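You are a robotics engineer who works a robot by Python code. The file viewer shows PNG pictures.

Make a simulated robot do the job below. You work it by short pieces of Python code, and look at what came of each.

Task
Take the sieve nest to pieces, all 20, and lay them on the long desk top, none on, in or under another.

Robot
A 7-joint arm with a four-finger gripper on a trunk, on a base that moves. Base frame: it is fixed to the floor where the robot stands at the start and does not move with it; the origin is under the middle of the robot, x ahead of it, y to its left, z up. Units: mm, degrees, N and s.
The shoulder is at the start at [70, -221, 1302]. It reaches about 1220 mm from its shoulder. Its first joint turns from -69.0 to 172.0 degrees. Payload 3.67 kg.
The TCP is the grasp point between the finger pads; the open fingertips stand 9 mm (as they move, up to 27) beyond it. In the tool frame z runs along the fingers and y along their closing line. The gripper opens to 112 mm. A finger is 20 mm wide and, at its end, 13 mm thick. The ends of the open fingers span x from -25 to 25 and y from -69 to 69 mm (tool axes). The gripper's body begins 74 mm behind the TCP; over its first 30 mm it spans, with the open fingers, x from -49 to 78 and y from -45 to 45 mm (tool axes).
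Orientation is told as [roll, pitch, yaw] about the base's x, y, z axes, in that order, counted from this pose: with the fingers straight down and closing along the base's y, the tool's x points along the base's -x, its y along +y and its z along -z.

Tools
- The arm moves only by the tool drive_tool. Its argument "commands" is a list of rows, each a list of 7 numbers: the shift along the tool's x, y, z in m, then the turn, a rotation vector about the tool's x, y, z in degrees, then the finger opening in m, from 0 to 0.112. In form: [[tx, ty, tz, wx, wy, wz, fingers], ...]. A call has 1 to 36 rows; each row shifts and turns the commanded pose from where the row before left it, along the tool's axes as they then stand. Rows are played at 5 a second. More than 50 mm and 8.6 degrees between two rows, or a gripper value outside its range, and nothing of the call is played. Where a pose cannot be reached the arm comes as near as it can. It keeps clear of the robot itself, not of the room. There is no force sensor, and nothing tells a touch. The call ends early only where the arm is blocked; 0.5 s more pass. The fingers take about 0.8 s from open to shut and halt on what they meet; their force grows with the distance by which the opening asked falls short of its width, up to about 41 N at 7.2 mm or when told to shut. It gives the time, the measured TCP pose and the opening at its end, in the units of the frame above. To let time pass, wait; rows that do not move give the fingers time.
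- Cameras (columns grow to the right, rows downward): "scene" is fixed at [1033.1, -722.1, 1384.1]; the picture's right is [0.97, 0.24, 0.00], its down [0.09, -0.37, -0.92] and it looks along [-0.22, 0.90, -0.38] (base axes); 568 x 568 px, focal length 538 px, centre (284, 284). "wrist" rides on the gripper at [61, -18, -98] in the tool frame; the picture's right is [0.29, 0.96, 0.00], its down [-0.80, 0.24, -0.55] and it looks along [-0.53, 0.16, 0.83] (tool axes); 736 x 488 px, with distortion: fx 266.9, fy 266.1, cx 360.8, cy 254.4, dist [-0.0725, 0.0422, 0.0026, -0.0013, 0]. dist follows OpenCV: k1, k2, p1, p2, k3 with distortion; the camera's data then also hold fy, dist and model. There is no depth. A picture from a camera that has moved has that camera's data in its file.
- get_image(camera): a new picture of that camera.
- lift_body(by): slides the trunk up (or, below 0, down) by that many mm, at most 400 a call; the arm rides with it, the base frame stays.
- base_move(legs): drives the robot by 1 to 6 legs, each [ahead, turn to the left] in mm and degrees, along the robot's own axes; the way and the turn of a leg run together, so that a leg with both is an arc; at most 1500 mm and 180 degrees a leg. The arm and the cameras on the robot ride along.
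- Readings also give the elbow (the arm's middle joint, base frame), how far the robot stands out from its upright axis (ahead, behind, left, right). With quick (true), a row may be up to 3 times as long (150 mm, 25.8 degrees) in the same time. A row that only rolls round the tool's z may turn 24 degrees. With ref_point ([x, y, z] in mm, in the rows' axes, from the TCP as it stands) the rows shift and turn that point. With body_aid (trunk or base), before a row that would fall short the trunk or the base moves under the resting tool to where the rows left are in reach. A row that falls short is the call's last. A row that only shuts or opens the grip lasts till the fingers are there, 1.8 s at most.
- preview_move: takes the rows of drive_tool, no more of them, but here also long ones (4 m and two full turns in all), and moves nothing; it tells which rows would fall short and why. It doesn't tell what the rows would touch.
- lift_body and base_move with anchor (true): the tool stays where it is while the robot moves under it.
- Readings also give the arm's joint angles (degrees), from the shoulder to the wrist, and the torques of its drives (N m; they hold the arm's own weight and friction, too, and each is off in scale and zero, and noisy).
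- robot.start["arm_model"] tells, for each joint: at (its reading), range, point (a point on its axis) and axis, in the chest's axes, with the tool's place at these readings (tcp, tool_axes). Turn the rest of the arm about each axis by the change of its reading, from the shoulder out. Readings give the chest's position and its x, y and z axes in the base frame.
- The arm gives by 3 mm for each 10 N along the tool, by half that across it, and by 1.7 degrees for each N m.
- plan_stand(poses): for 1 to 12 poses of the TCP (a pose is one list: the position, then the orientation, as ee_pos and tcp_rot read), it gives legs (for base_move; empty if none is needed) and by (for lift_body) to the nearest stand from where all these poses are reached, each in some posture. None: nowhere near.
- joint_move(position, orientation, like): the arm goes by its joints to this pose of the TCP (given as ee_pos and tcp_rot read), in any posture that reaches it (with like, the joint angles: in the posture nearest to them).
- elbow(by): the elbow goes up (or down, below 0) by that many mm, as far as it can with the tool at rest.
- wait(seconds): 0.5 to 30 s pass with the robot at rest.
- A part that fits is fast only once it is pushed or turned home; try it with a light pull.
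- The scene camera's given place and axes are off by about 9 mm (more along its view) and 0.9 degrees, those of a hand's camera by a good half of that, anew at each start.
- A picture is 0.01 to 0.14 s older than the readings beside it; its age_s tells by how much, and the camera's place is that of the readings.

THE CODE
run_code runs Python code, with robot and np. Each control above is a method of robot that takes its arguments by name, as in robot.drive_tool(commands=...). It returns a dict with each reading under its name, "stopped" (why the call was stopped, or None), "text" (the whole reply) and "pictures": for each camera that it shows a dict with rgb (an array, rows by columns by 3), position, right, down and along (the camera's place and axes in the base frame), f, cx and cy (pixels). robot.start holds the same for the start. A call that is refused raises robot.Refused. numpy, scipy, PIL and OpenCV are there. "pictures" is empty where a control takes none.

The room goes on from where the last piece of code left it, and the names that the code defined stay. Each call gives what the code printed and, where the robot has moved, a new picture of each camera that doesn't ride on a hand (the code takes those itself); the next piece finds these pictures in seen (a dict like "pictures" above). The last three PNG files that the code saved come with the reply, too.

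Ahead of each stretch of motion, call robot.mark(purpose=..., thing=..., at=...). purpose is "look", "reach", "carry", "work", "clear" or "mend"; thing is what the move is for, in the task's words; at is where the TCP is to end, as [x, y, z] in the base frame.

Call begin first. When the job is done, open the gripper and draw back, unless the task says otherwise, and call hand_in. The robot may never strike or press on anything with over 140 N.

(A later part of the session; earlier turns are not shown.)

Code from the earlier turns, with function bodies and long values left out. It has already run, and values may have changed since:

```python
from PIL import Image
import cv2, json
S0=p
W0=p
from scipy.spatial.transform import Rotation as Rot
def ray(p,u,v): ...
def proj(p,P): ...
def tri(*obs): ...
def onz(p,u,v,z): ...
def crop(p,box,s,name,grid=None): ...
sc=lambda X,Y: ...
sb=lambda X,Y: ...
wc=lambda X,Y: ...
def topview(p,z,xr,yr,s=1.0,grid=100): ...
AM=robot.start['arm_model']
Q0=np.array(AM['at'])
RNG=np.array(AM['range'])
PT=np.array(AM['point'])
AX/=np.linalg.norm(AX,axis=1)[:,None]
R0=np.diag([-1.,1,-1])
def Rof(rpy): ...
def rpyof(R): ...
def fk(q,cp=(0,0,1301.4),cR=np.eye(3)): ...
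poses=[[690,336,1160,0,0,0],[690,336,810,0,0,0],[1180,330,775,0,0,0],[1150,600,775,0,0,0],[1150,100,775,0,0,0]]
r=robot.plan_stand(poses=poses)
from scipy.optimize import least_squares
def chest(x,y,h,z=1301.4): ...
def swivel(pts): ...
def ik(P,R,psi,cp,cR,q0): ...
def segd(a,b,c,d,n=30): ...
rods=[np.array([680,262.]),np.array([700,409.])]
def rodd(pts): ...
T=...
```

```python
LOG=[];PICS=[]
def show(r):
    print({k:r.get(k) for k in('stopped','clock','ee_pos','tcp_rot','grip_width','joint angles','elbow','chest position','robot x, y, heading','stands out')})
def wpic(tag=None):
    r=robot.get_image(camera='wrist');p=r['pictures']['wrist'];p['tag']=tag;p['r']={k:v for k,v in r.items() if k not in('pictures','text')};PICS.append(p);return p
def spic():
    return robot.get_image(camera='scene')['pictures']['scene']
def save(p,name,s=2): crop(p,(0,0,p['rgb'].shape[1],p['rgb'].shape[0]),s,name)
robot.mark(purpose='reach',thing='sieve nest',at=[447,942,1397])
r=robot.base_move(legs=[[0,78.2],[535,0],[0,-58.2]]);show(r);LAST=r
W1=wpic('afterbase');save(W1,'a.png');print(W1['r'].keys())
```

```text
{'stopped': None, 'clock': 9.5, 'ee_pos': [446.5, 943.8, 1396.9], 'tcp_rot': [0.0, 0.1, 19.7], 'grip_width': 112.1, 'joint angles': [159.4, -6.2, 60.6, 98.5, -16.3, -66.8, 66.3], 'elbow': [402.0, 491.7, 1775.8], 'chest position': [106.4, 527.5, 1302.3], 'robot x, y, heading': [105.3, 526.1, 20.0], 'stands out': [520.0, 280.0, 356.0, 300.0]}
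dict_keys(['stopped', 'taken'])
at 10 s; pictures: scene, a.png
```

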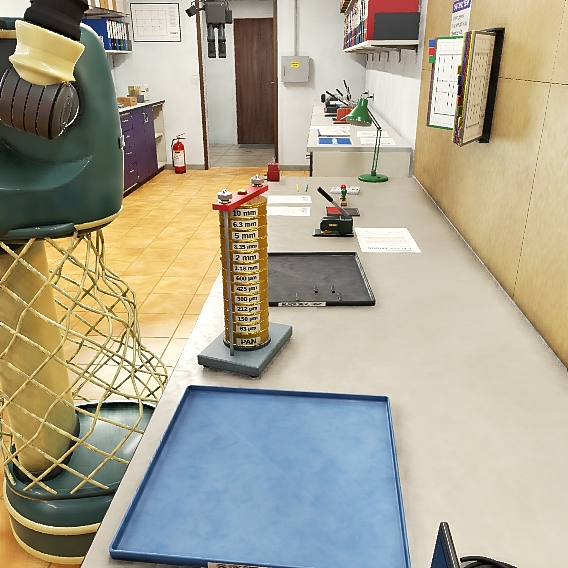

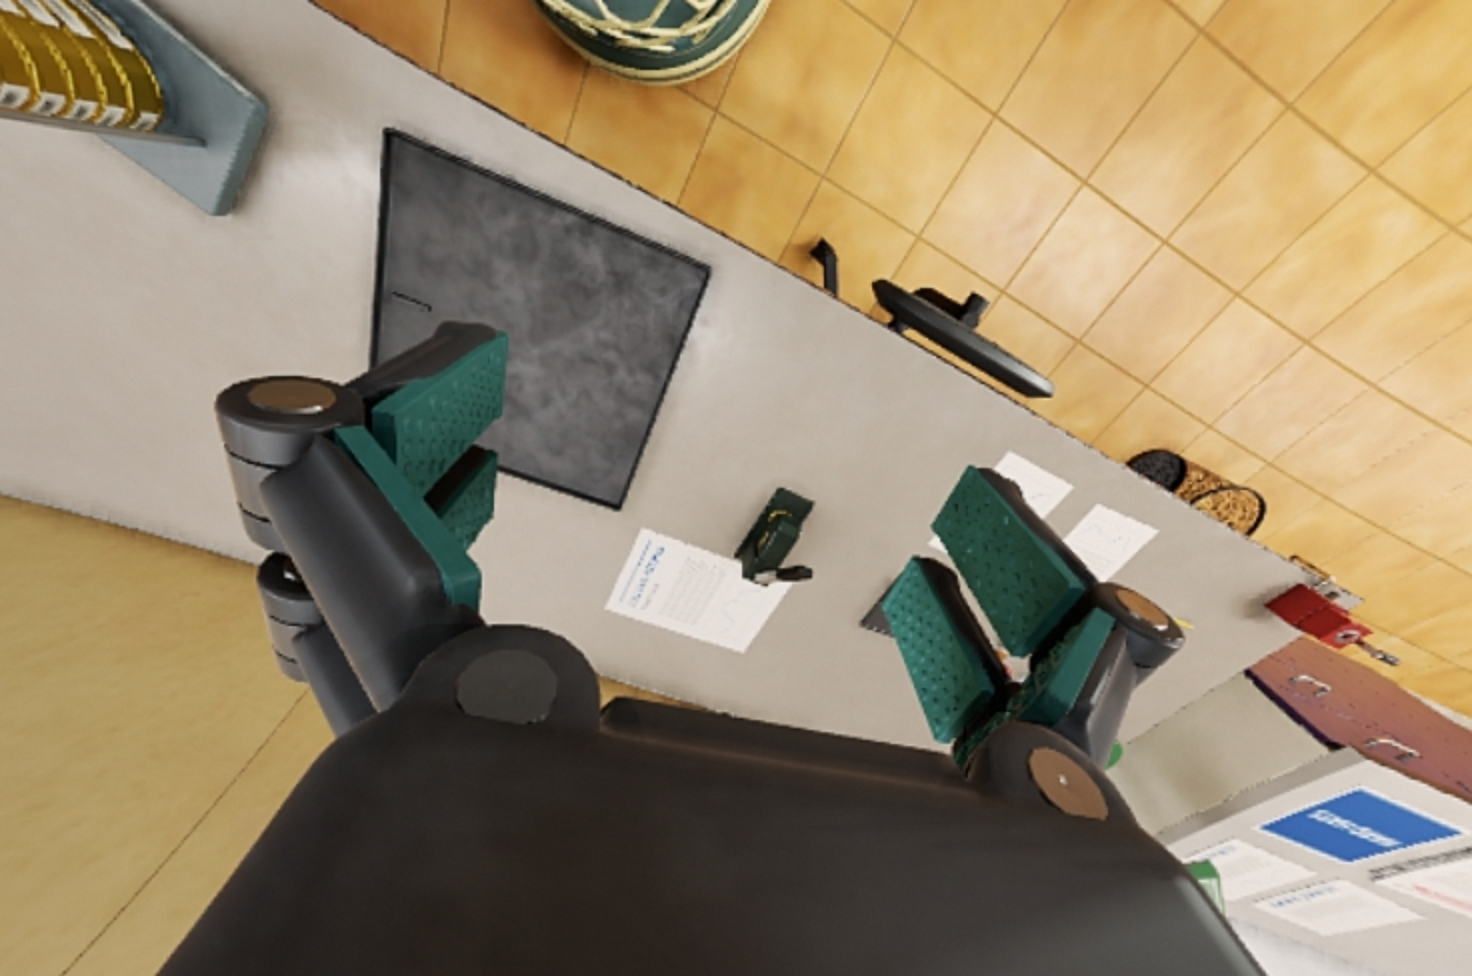

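```python
CMD=np.r_[LAST['ee_pos'],LAST['tcp_rot'],112.]
def plan(wps,start=None,acc=22.,wmax=8.2):
    """wps: dicts p, rpy/yaw, g, v (mm per row), b (corner blend mm). returns list of 7-states"""
    s=np.array(CMD if start is None else start,float);K=[s];V=[];B=[0]
    for w in wps:
        s=s.copy()
        if 'p' in w: s[:3]=w['p']
        if 'z' in w: s[2]=w['z']
        if 'rpy' in w: s[3:6]=w['rpy']
        if 'yaw' in w: s[3:6]=[0,0,w['yaw']]
        if 'g' in w: s[6]=w['g']
        K.append(s);V.append(w.get('v',48.));B.append(w.get('b',0))
    ln=lambda a,b:max(np.linalg.norm(b[:3]-a[:3]),np.linalg.norm(b[3:6]-a[3:6])*48/wmax,abs(b[6]-a[6])*0.05,1e-6)
    D=[];DV=[];n=len(K)-1;prev=K[0]
    for i in range(n):
        a,b=K[i],K[i+1];L=np.linalg.norm(b[:3]-a[:3])
        if i<n-1 and B[i+1]>0 and L>1e-3 and np.linalg.norm(K[i+2][:3]-b[:3])>1e-3:
            c=K[i+2];L2=np.linalg.norm(c[:3]-b[:3])
            f1=min(B[i+1]/L,0.5 if i>0 and B[i]>0 else 0.95);f2=min(B[i+1]/L2,0.5 if B[i+2]>0 else 0.95)
            p0=b+(a-b)*f1;p2=b+(c-b)*f2
        else: p0=p2=b
        for t in np.linspace(0,1,int(ln(prev,p0)/0.5)+2)[:-1]: D.append(prev+(p0-prev)*t);DV.append(V[i])
        if p0 is not p2:
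            for t in np.linspace(0,1,int((ln(p0,b)+ln(b,p2))/0.5)+2)[:-1]: D.append((1-t)**2*p0+2*t*(1-t)*b+t*t*p2);DV.append(V[i]*(1-t)+V[i+1]*t)
        prev=p2
    D.append(K[-1]);DV.append(V[-1]);D=np.array(D);DV=np.array(DV,float)
    ds=np.array([ln(D[i],D[i+1]) for i in range(len(D)-1)])
    dp=np.linalg.norm(np.diff(D[:,:3],axis=0),axis=1)
    v=np.minimum(48.,DV*np.r_[ds/np.maximum(dp,1e-9),1]);v[0]=v[-1]=2.
    for i in range(1,len(v)): v[i]=min(v[i],np.sqrt(v[i-1]**2+2*acc*ds[i-1]))
    for i in range(len(v)-2,-1,-1): v[i]=min(v[i],np.sqrt(v[i+1]**2+2*acc*ds[i]))
    t=np.r_[0,np.cumsum(ds/((v[1:]+v[:-1])/2))];N=max(1,int(np.ceil(t[-1])))
    ts=np.linspace(0,t[-1],N+1)[1:]
    return [np.array([np.interp(x,t,D[:,j]) for j in range(7)]) for x in ts]
def torows(states,start=None):
    s=np.array(CMD if start is None else start,float);rows=[]
    for n in states:
        Ra,Rb=Rof(s[3:6]),Rof(n[3:6])
        rows.append([float(x) for x in np.r_[Ra.T@(n[:3]-s[:3])/1000,Rot.from_matrix(Ra.T@Rb).as_rotvec(degrees=True),np.clip(n[6],0,112)/1000]]);s=n
    return rows
def play(states,check=True,quiet=False):
    global CMD,LAST
    for i in range(0,len(states),36):
        st=states[i:i+36];rows=torows(st)
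        if check:
            t=robot.preview_move(commands=rows)['text']
            if not t.startswith('every row'): raise RuntimeError('preview: '+t)
        r=robot.drive_tool(commands=rows);LAST=r;CMD=np.array(st[-1],float);LOG.append((CMD.copy(),{k:v for k,v in r.items() if k not in('pictures','text')}))
        err=np.array(r['ee_pos'])-CMD[:3];ea=Rot.from_matrix(Rof(r['tcp_rot'])@Rof(CMD[3:6]).T).as_rotvec(degrees=True)
        if not quiet: print('n',len(st),'t',r['clock'],'pos',r['ee_pos'],'err',err.round(1),ea.round(1),'g',r['grip_width'],'q',r['joint angles'],'elb',r['elbow'],'cz',r['chest position'][2])
        if r['stopped'] or np.abs(err).max()>8: raise RuntimeError('stopped: '+r['text'])
    return r
def go(*wps,**k): return play(plan(list(wps)),**k)
robot.mark(purpose='reach',thing='left nut of the sieve nest',at=[700,409,1150])
st=plan([dict(p=[650,500,1280],yaw=-75,g=85)])
print(len(st));r=play(st);print(r['text']);print(r['pictures'].keys())
W2=wpic('w2');save(W2,'a.png')
```

```text
14
n 14 t 12.8 pos [648.9, 498.9, 1280.6] err [-1.1 -1.1  0.6] [ 0.1 -0.3 -0. ] g 84.9 q [165.9, 38.6, 28.0, 131.9, -47.0, -62.7, 145.6] elb [476.6, 94.2, 1696.8] cz 1301.9
clock: 12.8
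ee_pos: [648.9, 498.9, 1280.6]
tcp_rot: [0.3, 0.0, -75.0]
grip_width: 84.9
joint angles: [165.9, 38.6, 28.0, 131.9, -47.0, -62.7, 145.6]
joint torques: [21.74, -15.07, 13.05, -9.71, 0.09, -0.05, 0.15]
elbow: [476.6, 94.2, 1696.8]
joints allow a turn about the tool's z of: [30.0, -340.0]
trunk travel left (down, up): [-750.0, 90.0]
robot x, y, heading: [105.3, 526.1, 20.0]
stands out: [568.0, 280.0, 300.0, 626.0]
chest position: [106.5, 527.0, 1301.9]
chest axes: [[0.9416, 0.3368, -0.0001], [-0.3368, 0.9416, 0.0005], [0.0002, -0.0005, 1.0]]
dict_keys([])
at 13 s; pictures: scene, a.png
```

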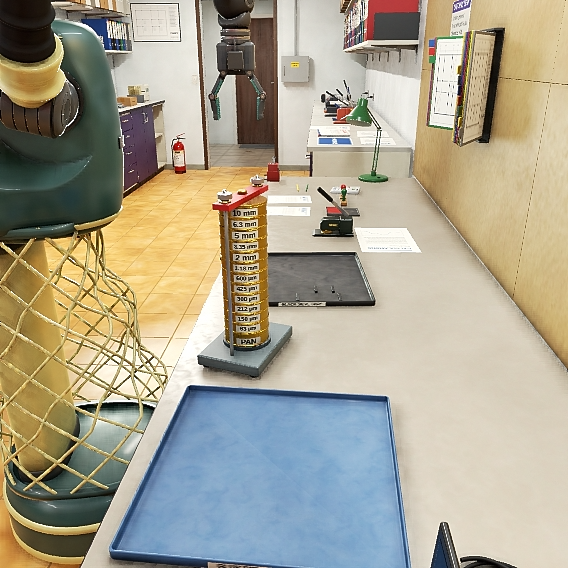

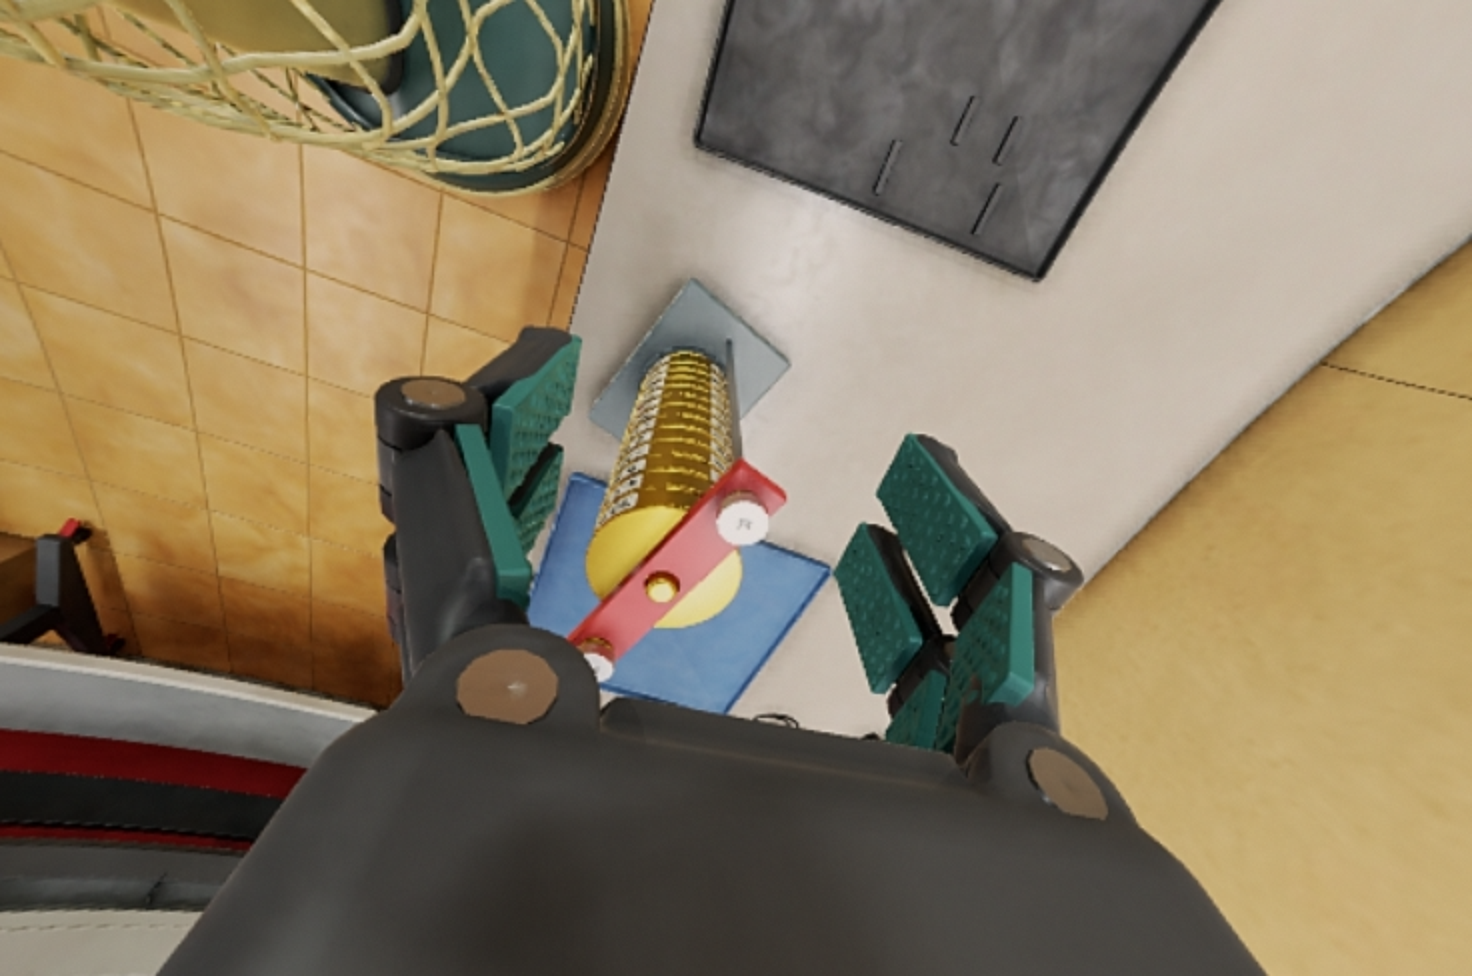

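```python
S2=spic()
def zoom(p,box,s,name=None,step=10,marks=None,gain=None):
    rgb=p['rgb']
    if gain: rgb=(255*(rgb/255.)**gain).astype('u1')
    im=Image.fromarray(rgb).crop(box);im=np.array(im.resize((im.width*s,im.height*s),Image.BICUBIC))
    for u in range(-(-box[0]//step)*step,box[2],step):
        X=int((u-box[0]+.5)*s);cv2.line(im,(X,0),(X,8),(0,0,255),1);cv2.putText(im,str(u),(X-12,20),0,.4,(0,0,255),1)
    for v in range(-(-box[1]//step)*step,box[3],step):
        Y=int((v-box[1]+.5)*s);cv2.line(im,(0,Y),(8,Y),(0,0,255),1);cv2.putText(im,str(v),(10,Y+4),0,.4,(0,0,255),1)
    if marks is not None:
        for u,v in marks:
            if np.isfinite(u) and abs(u)<5000 and abs(v)<5000: cv2.circle(im,(int((u-box[0]+.5)*s),int((v-box[1]+.5)*s)),1,(0,255,0),-1)
    if name: Image.fromarray(im).save(name)
    return im
def unz(box,s): return lambda X,Y:(box[0]+X/s-.5,box[1]+Y/s-.5)
zoom(W2,(270,120,430,360),6,'a.png')
zoom(S2,(190,0,290,130),10,'b.png',gain=0.6)
zoom(W2,(330,0,550,150),6,'c.png')
```

```text
at 13 s; pictures: a.png, b.png, c.png
```

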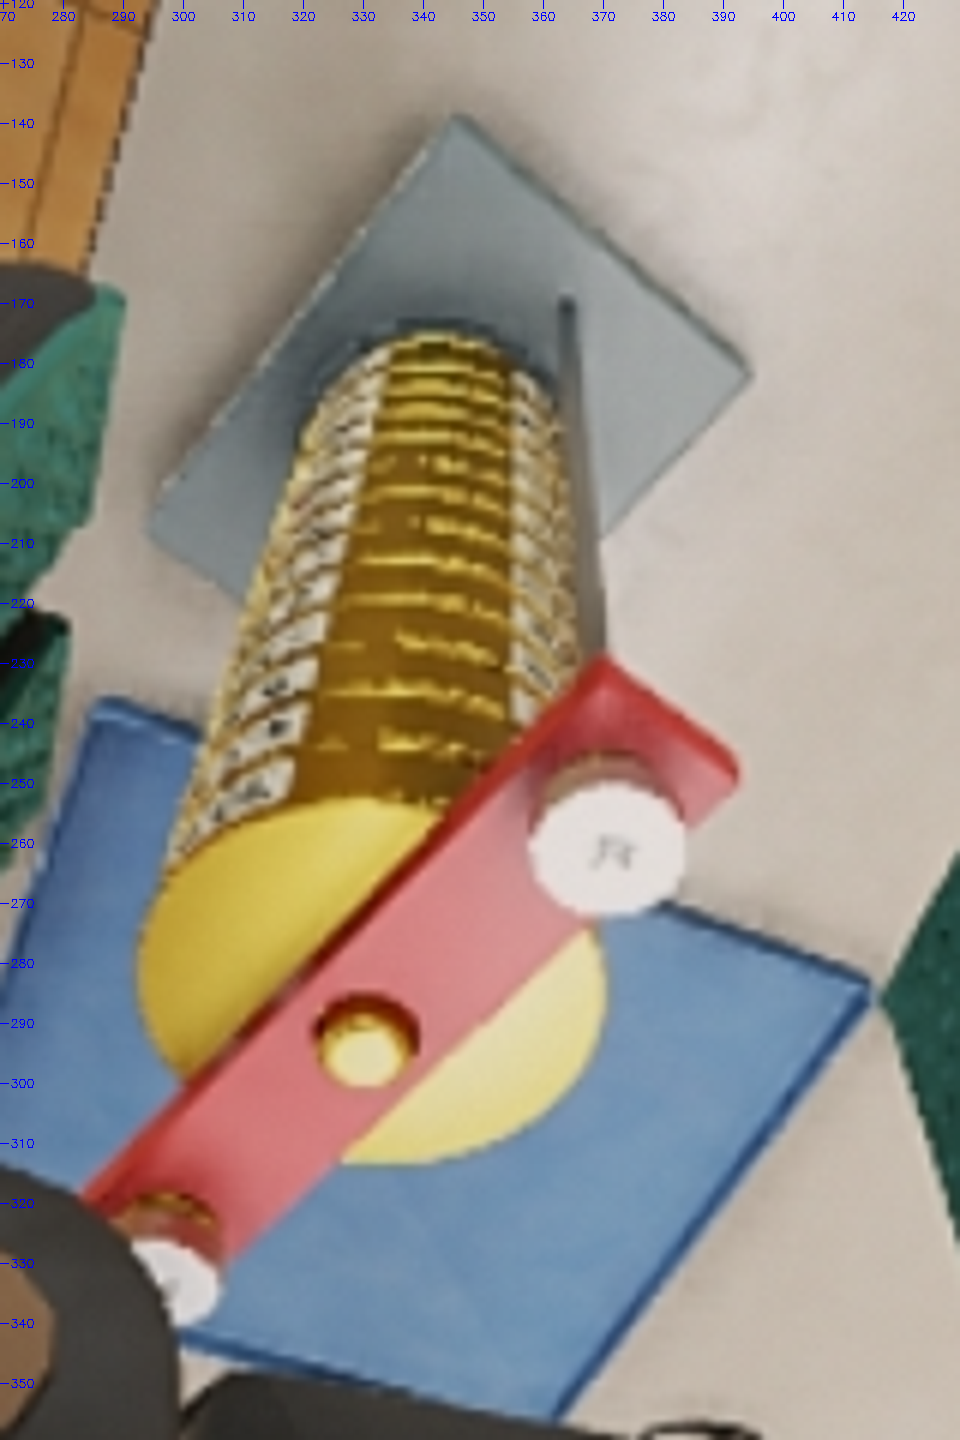

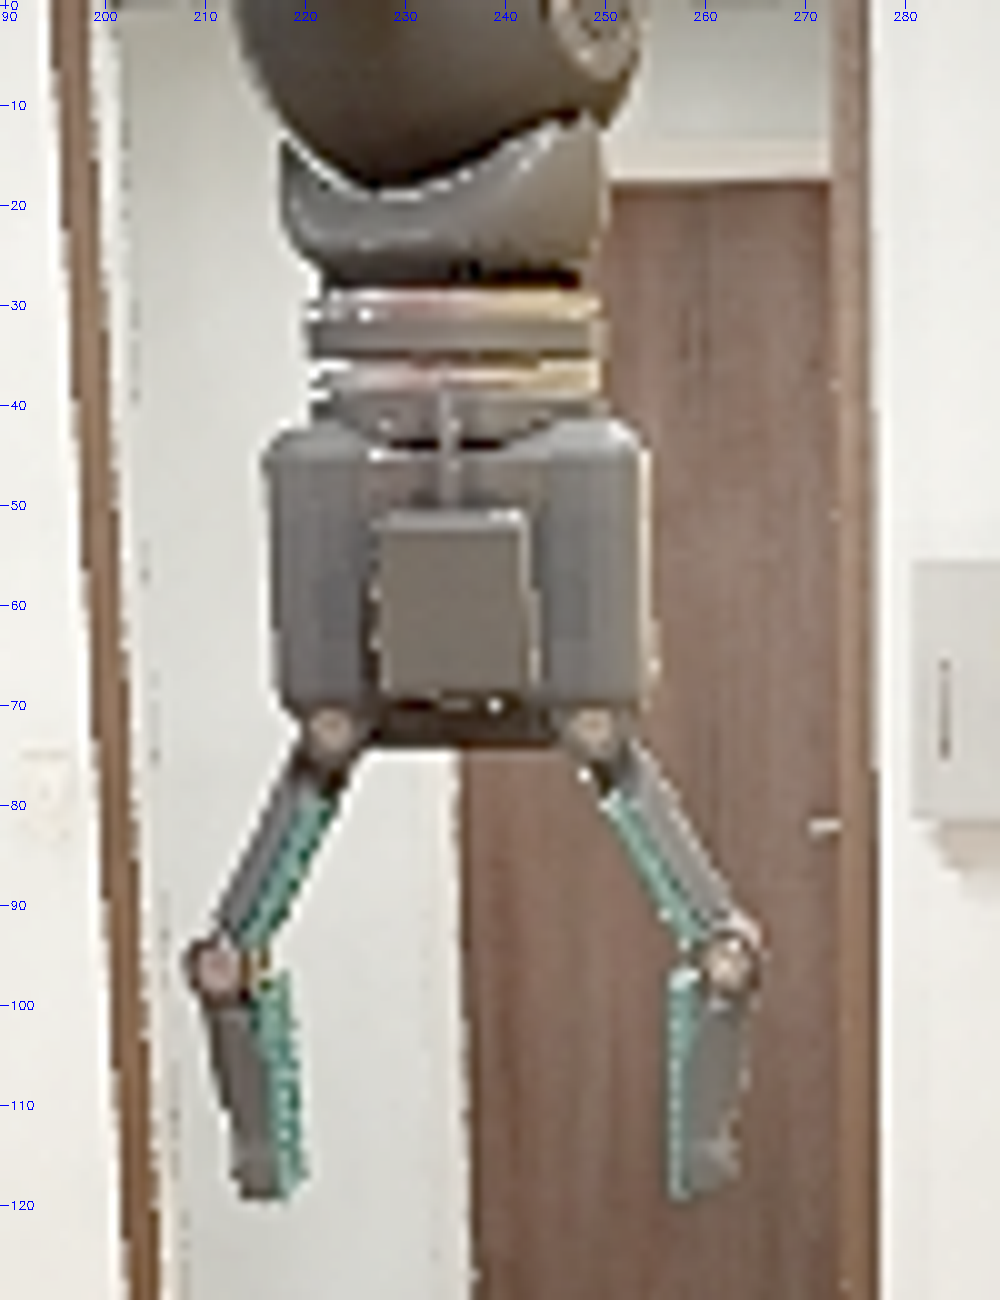

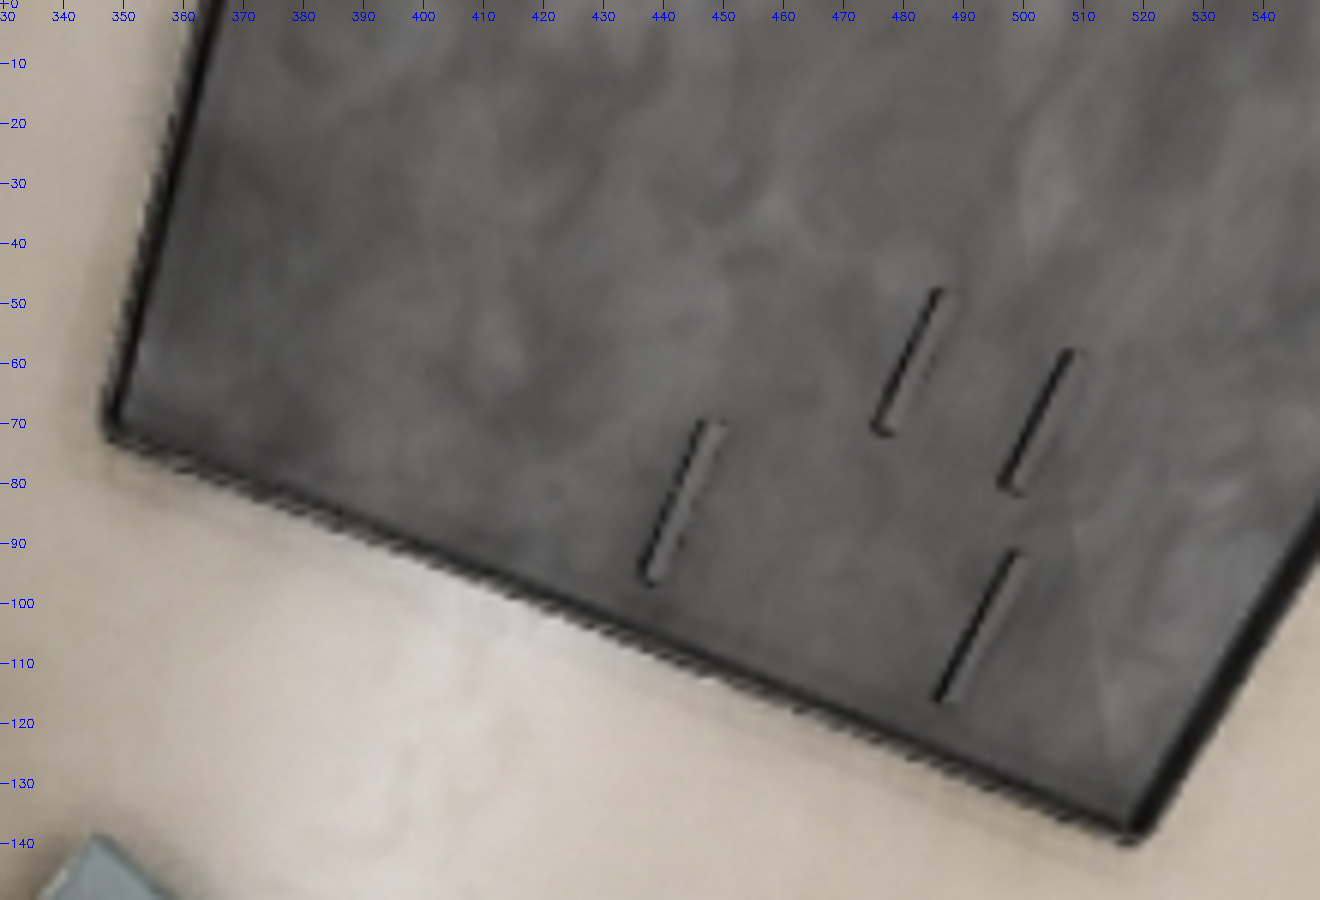

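```python
def toolcam(p,pos,rpy):
    R=Rof(rpy);return R.T@(p['position']-np.array(pos)),R.T@np.stack([p['right'],p['down'],p['along']],1)
print(toolcam(W0,robot.start['ee_pos'],robot.start['tcp_rot']))
print(toolcam(W2,LAST['ee_pos'],LAST['tcp_rot']))
def tool2w(P,pos,rpy): return np.atleast_2d(P)@Rof(rpy).T+np.array(pos)
pts=[[x,y,9] for x in(-25,-5,5,25) for y in(-56,56)]
m=proj(W0,tool2w(np.array(pts,float),robot.start['ee_pos'],[0,0,0]));print(m.round(1))
zoom(W1,(160,140,280,300),8,'a.png',marks=m,gain=0.7)
zoom(W1,(420,215,560,385),8,'b.png',marks=m,gain=0.7)
a=zoom(W1,(0,0,200,130),5);b=zoom(W1,(170,50,370,270),5)
Image.fromarray(np.vstack([a,b])).save('c.png')
```

```text
(array([ 62.1, -18.4, -98.5]), array([[ 2.884e-01, -7.969e-01, -5.308e-01],
       [ 9.575e-01,  2.403e-01,  1.597e-01],
       [ 2.000e-04, -5.543e-01,  8.323e-01]]))
(array([ 60.02673327, -19.1252795 , -97.00146894]), array([[ 2.88976011e-01, -7.97048260e-01, -5.30486971e-01],
       [ 9.57328837e-01,  2.40095614e-01,  1.60666921e-01],
       [-6.87470258e-04, -5.54150464e-01,  8.32352656e-01]]))
[[236.6 256.1]
 [443.5 304. ]
 [238.4 221.2]
 [460.8 277.1]
 [239.6 201.3]
 [470.4 262.1]
 [242.4 156. ]
 [491.9 228.4]]
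at 13 s; pictures: a.png, b.png, c.png
```

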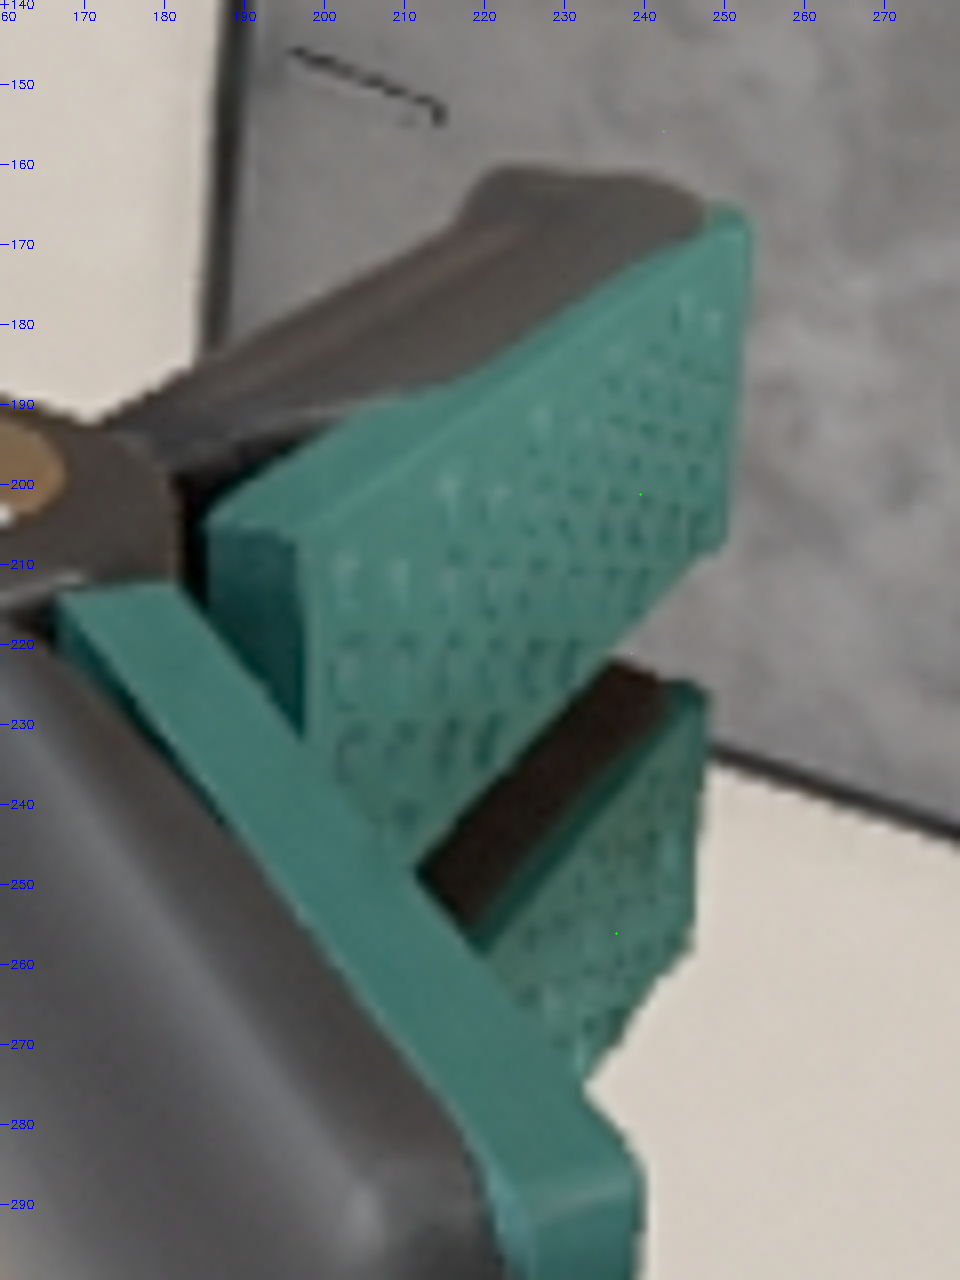

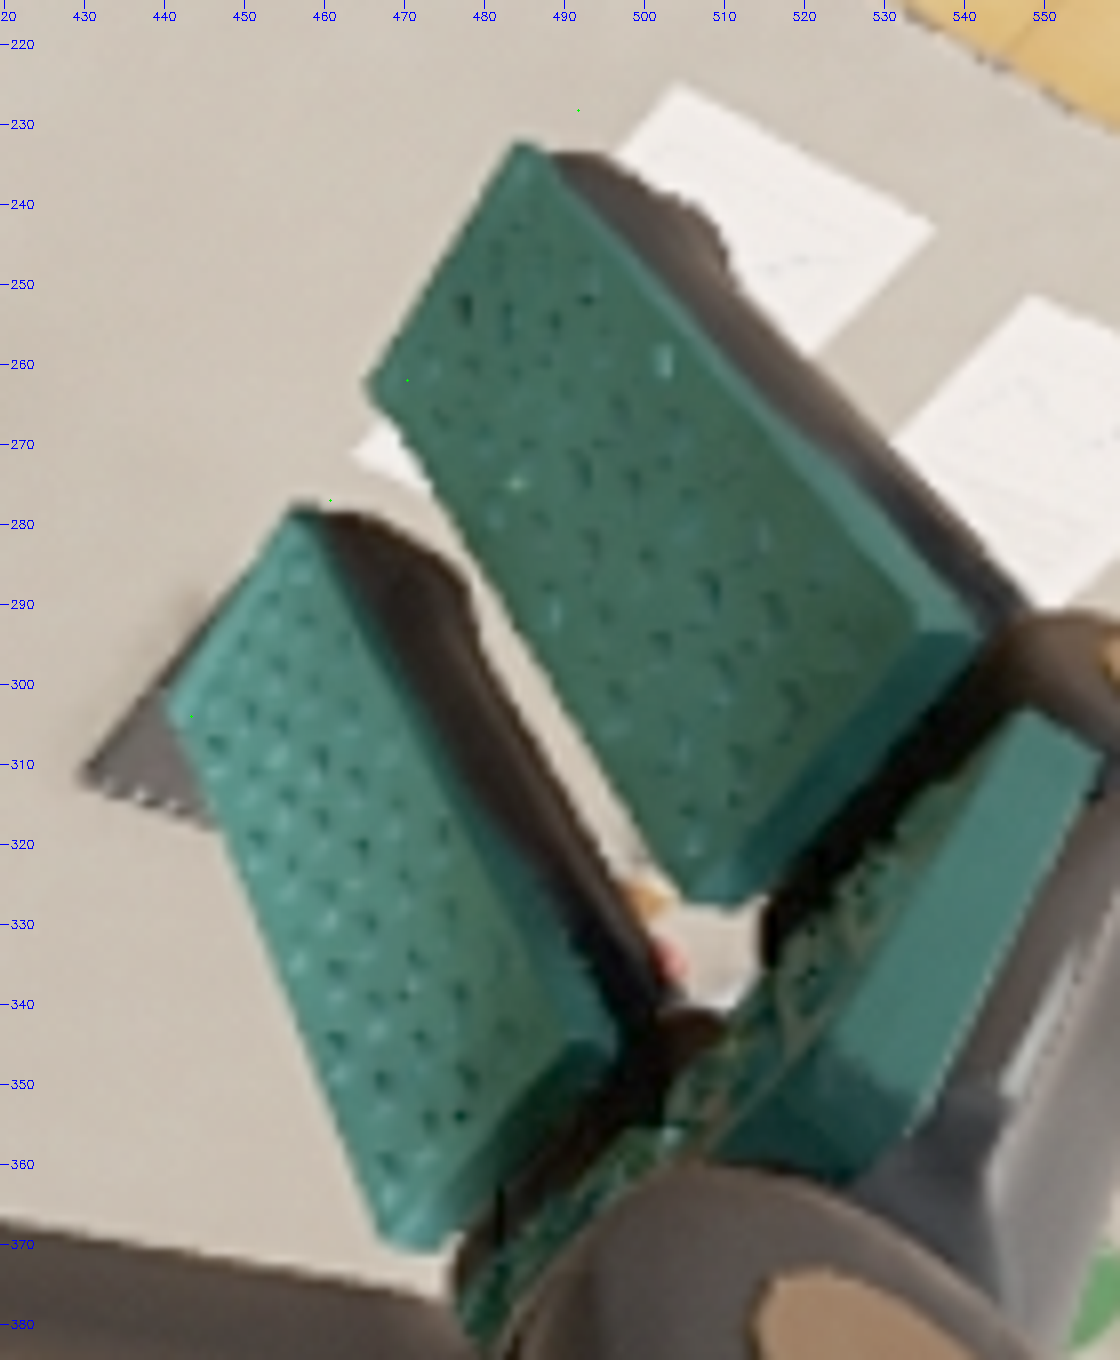

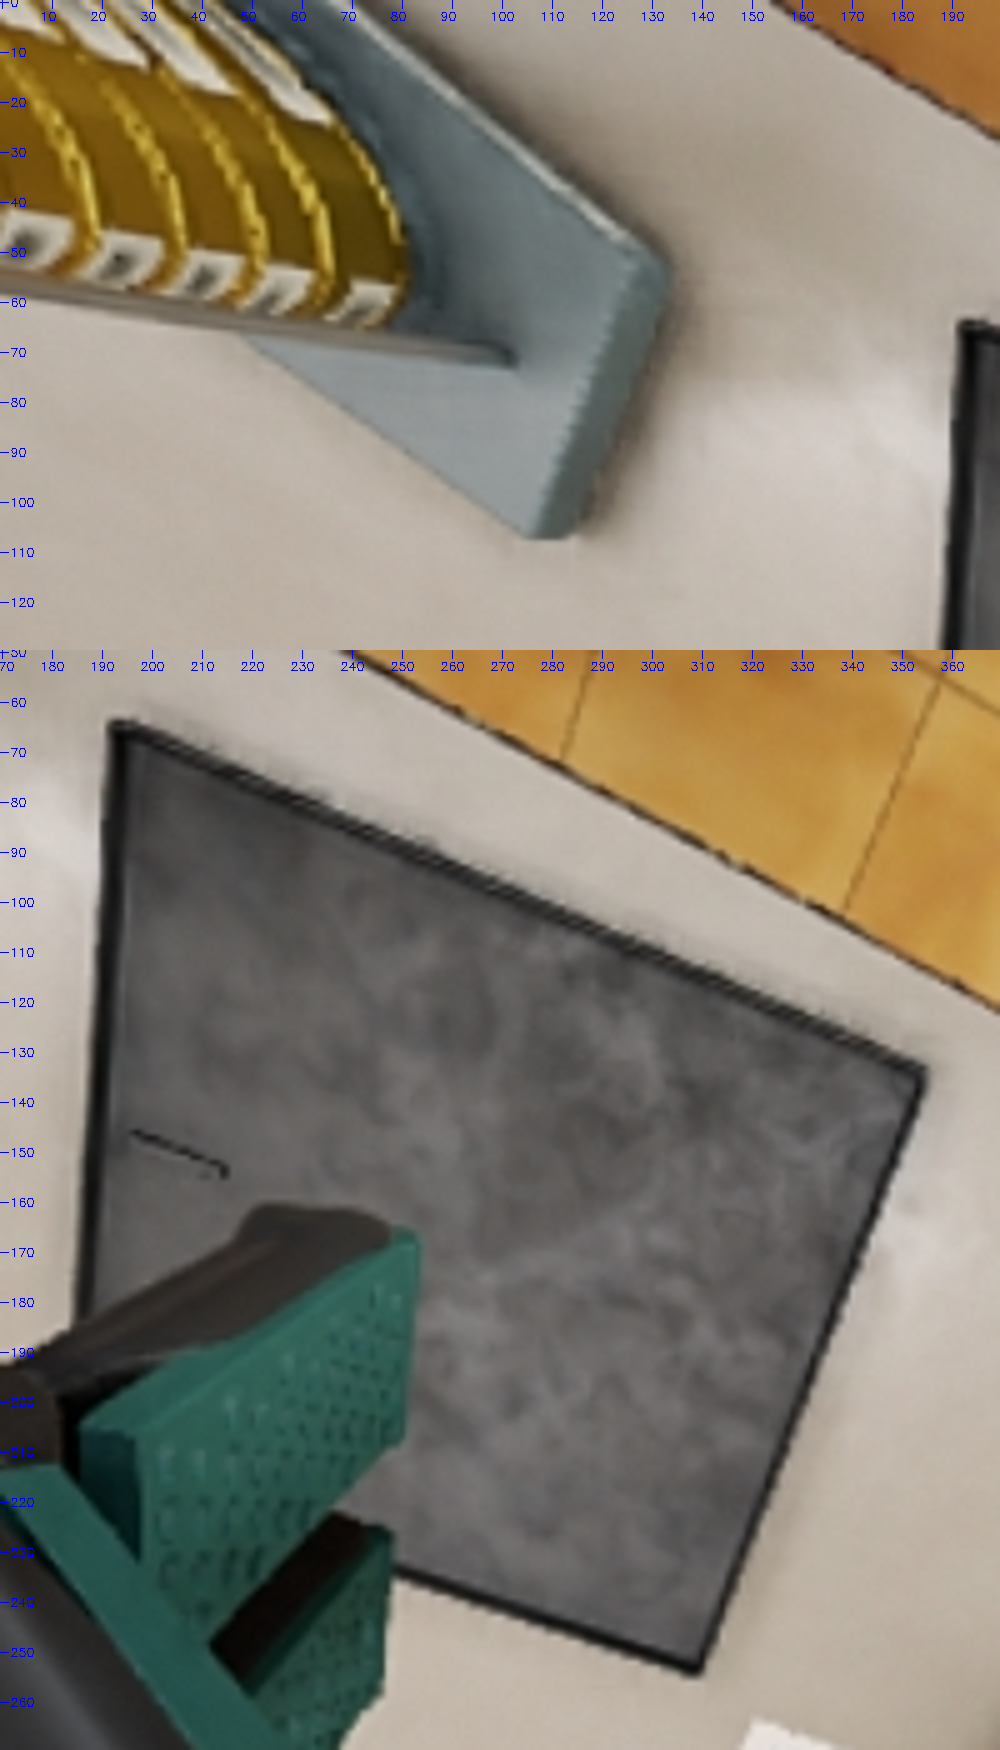

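```python
W0['tool']=(robot.start['ee_pos'],robot.start['tcp_rot']);W1['tool']=([446.5,943.8,1396.9],[0,.1,19.7]);W2['tool']=(LAST['ee_pos'],LAST['tcp_rot'])
V={'S':S0,'W0':W0,'W1':W1,'W2':W2};OBS=[]
def add(v,box,s,**k):
    f=unz(box,s)
    for n,xy in k.items(): OBS.append((v,n,f(*xy[:2]),xy[2] if len(xy)>2 else 0.6))
add('W2',(270,120),6,bNL=(457,116),bFL=(752,374),bNR=(146,530),nB=(607,848),knob=(364,1058),blue1=(92,700,1),blue2=(872,990,1),fB=(567,304))
add('W2',(330,0),6,bk1=(102,435,1),bk2=(1135,845,1))
add('W0',(290,160),8,bNR=(360,98),bNL=(886,345),bFR=(213,462),nA=(205,950),nB=(840,1172),knob=(537,1035),fA=(346,324),fB=(735,486),blue1=(80,55,1),blue2=(40,970,1),bk2=(1035,1100,1))
add('W0',(0,0),2,bk1=(883,383,1),bk3=(1145,398,1),blue3=(294,290,1))
add('W1',(0,0),5,bNL=(637,250,1),bFL=(532,537,1),fB=(505,356,1))
add('W1',(170,50),5,bk1=(110,72,1),bk3=(928,420,1),bk4=(700,1026,1))
add('S',(180,160),6,bNR=(105,1175),bFR=(470,1245),bFL=(675,997),fA=(312,1170))
add('S',(200,165),14,nA=(345,395),nB=(800,185),knob=(592,358))
add('S',(0,0),2.5,blue1=(470,964,1),blue2=(975,990,1),blue3=(273,1378,1),bk2=(938,752,1),bk4=(892,630,1))
PADS=[(unz((160,140),8)(*a),sx,-1) for a,sx in[((750,218),2),((727,547),1),((707,698),-1),((692,950),-2)]]+[(unz((420,215),8)(*a),sx,1) for a,sx in[((513,146),2),((362,385),1),((290,506),-1),((165,710),-2)]]
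C0=np.array([61.,-18.4,-98.]);CR0=toolcam(W0,*W0['tool'])[1]
def adj(p,x):
    M=np.stack([p['right'],p['down'],p['along']],1);q=dict(p);q['position']=p['position']+M@x[:3];M=M@Rot.from_rotvec(np.radians(x[3:6])).as_matrix()
    q['right'],q['down'],q['along']=M.T;return q
TC=dict(W0);TC['position']=C0;TC['right'],TC['down'],TC['along']=CR0.T
def fused(p):
    if 'tool' not in p: return p
    q=dict(p);q['position']=(p['position']+np.array(p['tool'][0])+Rof(p['tool'][1])@C0)/2;return q
GOBS=[]  # scene views of the hand: (pose, uv of midpoint between the two palm pivots)
def BA(verbose=True):
    global XW,XS,PTS,PADP,DV
    names=sorted({o[1] for o in OBS});wv=[k for k in V if k!='S']
    X0=np.array([tri(*[(V[o[0]],*o[2]) for o in OBS if o[1]==n])[0] for n in names])
    FV={k:fused(V[k]) for k in V}
    def un(x): return x[:6],x[6:12],x[12:16],x[16:16+6*len(wv)].reshape(-1,6),dict(zip(names,x[16+6*len(wv):].reshape(-1,3)))
    def f(x,ret=False):
        xw,xs,pp,dv,P=un(x);c={'S':adj(S0,xs)}
        for k,d in zip(wv,dv): c[k]=adj(adj(FV[k],d),xw)
        e=[(proj(c[v],P[n])[0]-uv)/sg for v,n,uv,sg in OBS]
        if ret: return e
        tc=adj(TC,xw)
        e+=[(proj(tc,[np.sign(sx)*pp[abs(sx)-1],sy*pp[2],pp[3]])[0]-uv)/0.8 for uv,sx,sy in PADS]
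        e+=[xw/[3,3,4,.4,.4,.4],xs/[7,7,12,.7,.7,.7],(pp-[6,24,56,9])/[2,2,.7,1],(dv/[.5,.5,.5,.1,.1,.1]).ravel()]
        e+=[np.array([P['nA'][2]-P['nB'][2]]+[P[k][2]-P['bNL'][2] for k in('bNR','bFR','bFL','fA','fB')])/.5,(P['nA']-P['fA'])[:2]/1.,(P['nB']-P['fB'])[:2]/1.,((P['nA']+P['nB'])/2-P['knob'])[:2]/1.]
        e+=[np.array([P[k][2]-P['blue1'][2] for k in('blue2','blue3','bk1','bk2','bk3','bk4')])/1.5]
        return np.concatenate(e)
    s=least_squares(f,np.r_[np.zeros(12),6,24,56,9,np.zeros(6*len(wv)),X0.ravel()],loss='soft_l1')
    XW,XS,PADP,DV,PTS=un(s.x);DV=dict(zip(wv,DV))
    cov=np.linalg.inv(s.jac.T@s.jac);sd=un(np.sqrt(np.diag(cov)))
    print('cost',round(s.cost,1),'xw',XW.round(2),sd[0].round(2),'xs',XS.round(2),'pad',PADP.round(1),'cam in tool',adj(TC,XW)['position'].round(1))
    if verbose:
        for n in names: print(n,PTS[n].round(1),sd[4][n].round(1))
        print([(o[0],o[1],e.round(1)) for o,e in zip(OBS,f(s.x,True)) if np.abs(e).max()>1.5])
BA()
```

```text
cost 16.0 xw [-0.79 -0.8  -9.86  0.45  0.17  0.23] [0.4  0.65 1.84 0.14 0.13 0.11] xs [ 5.99  0.73  1.86 -0.28  0.8   0.72] pad [ 5.2 24.7 55.9  9.1] cam in tool [  66.6  -20.9 -105.8]
bFL [787.7 434.8 776.4] [1.8 1.8 3.1]
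bFR [757.7 230.7 776.5] [1.9 2.1 3.1]
bNL [641.6 456.3 776.5] [1.7 1.6 3.1]
bNR [611.9 250.8 776.3] [1.8 1.8 3.2]
bk1 [581.6 564.3 760.6] [1.9 1.7 3.5]
bk2 [973.9 660.  761.4] [2.9 2.7 3.6]
bk3 [483.2 957.2 760.7] [2.9 3.  3.6]
bk4 [ 880.8 1056.2  761.2] [3.9 4.  3.6]
blue1 [626.9 155.2 761. ] [2.1 2.4 3.3]
blue2 [1034.3  205.6  761.1] [3.6 3.1 3.5]
blue3 [ 679.2 -249.   761.1] [3.  3.4 3.5]
fA [688.8 265.6 776.7] [1.6 1.5 3.2]
fB [711.8 420.  776.6] [1.3 1.3 3.2]
knob [ 700.7  342.6 1130.7] [1.1 1.2 2. ]
nA [ 689.1  265.5 1141. ] [1.4 1.3 2. ]
nB [ 711.7  420.  1141. ] [1.1 1.1 2. ]
[('W1', 'bNL', array([-0.5,  2. ]))]
at 13 s; pictures: none, as the robot has not moved
```

```python
def wp(tag):
    p=wpic(tag);p['tool']=(LAST['ee_pos'],LAST['tcp_rot']);p['g']=LAST['grip_width'];return p
def cal(p): return adj(fused(p),XW)
go(dict(p=[711.7,420,1192],yaw=-100,g=50));print(LAST['text'].split('joints allow')[1][:50])
W3=wp('w3');S3=spic();save(W3,'a.png')
zoom(W3,(270,150,450,360),6,'b.png',marks=proj(cal(W3),[PTS[k] for k in PTS]))
zoom(S3,(200,40,310,230),7,'c.png',gain=0.7)
```

```text
n 6 t 14.9 pos [711.7, 422.0, 1191.6] err [ 0.   2.  -0.4] [0.  0.2 0. ] g 50.2 q [163.8, 39.6, 11.9, 130.7, -54.4, -53.6, 161.3] elb [496.1, 84.5, 1680.4] cz 1302.1
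 a turn about the tool's z of: [90.0, -350.0]
trun
at 15 s; pictures: scene, a.png, b.png, c.png
```

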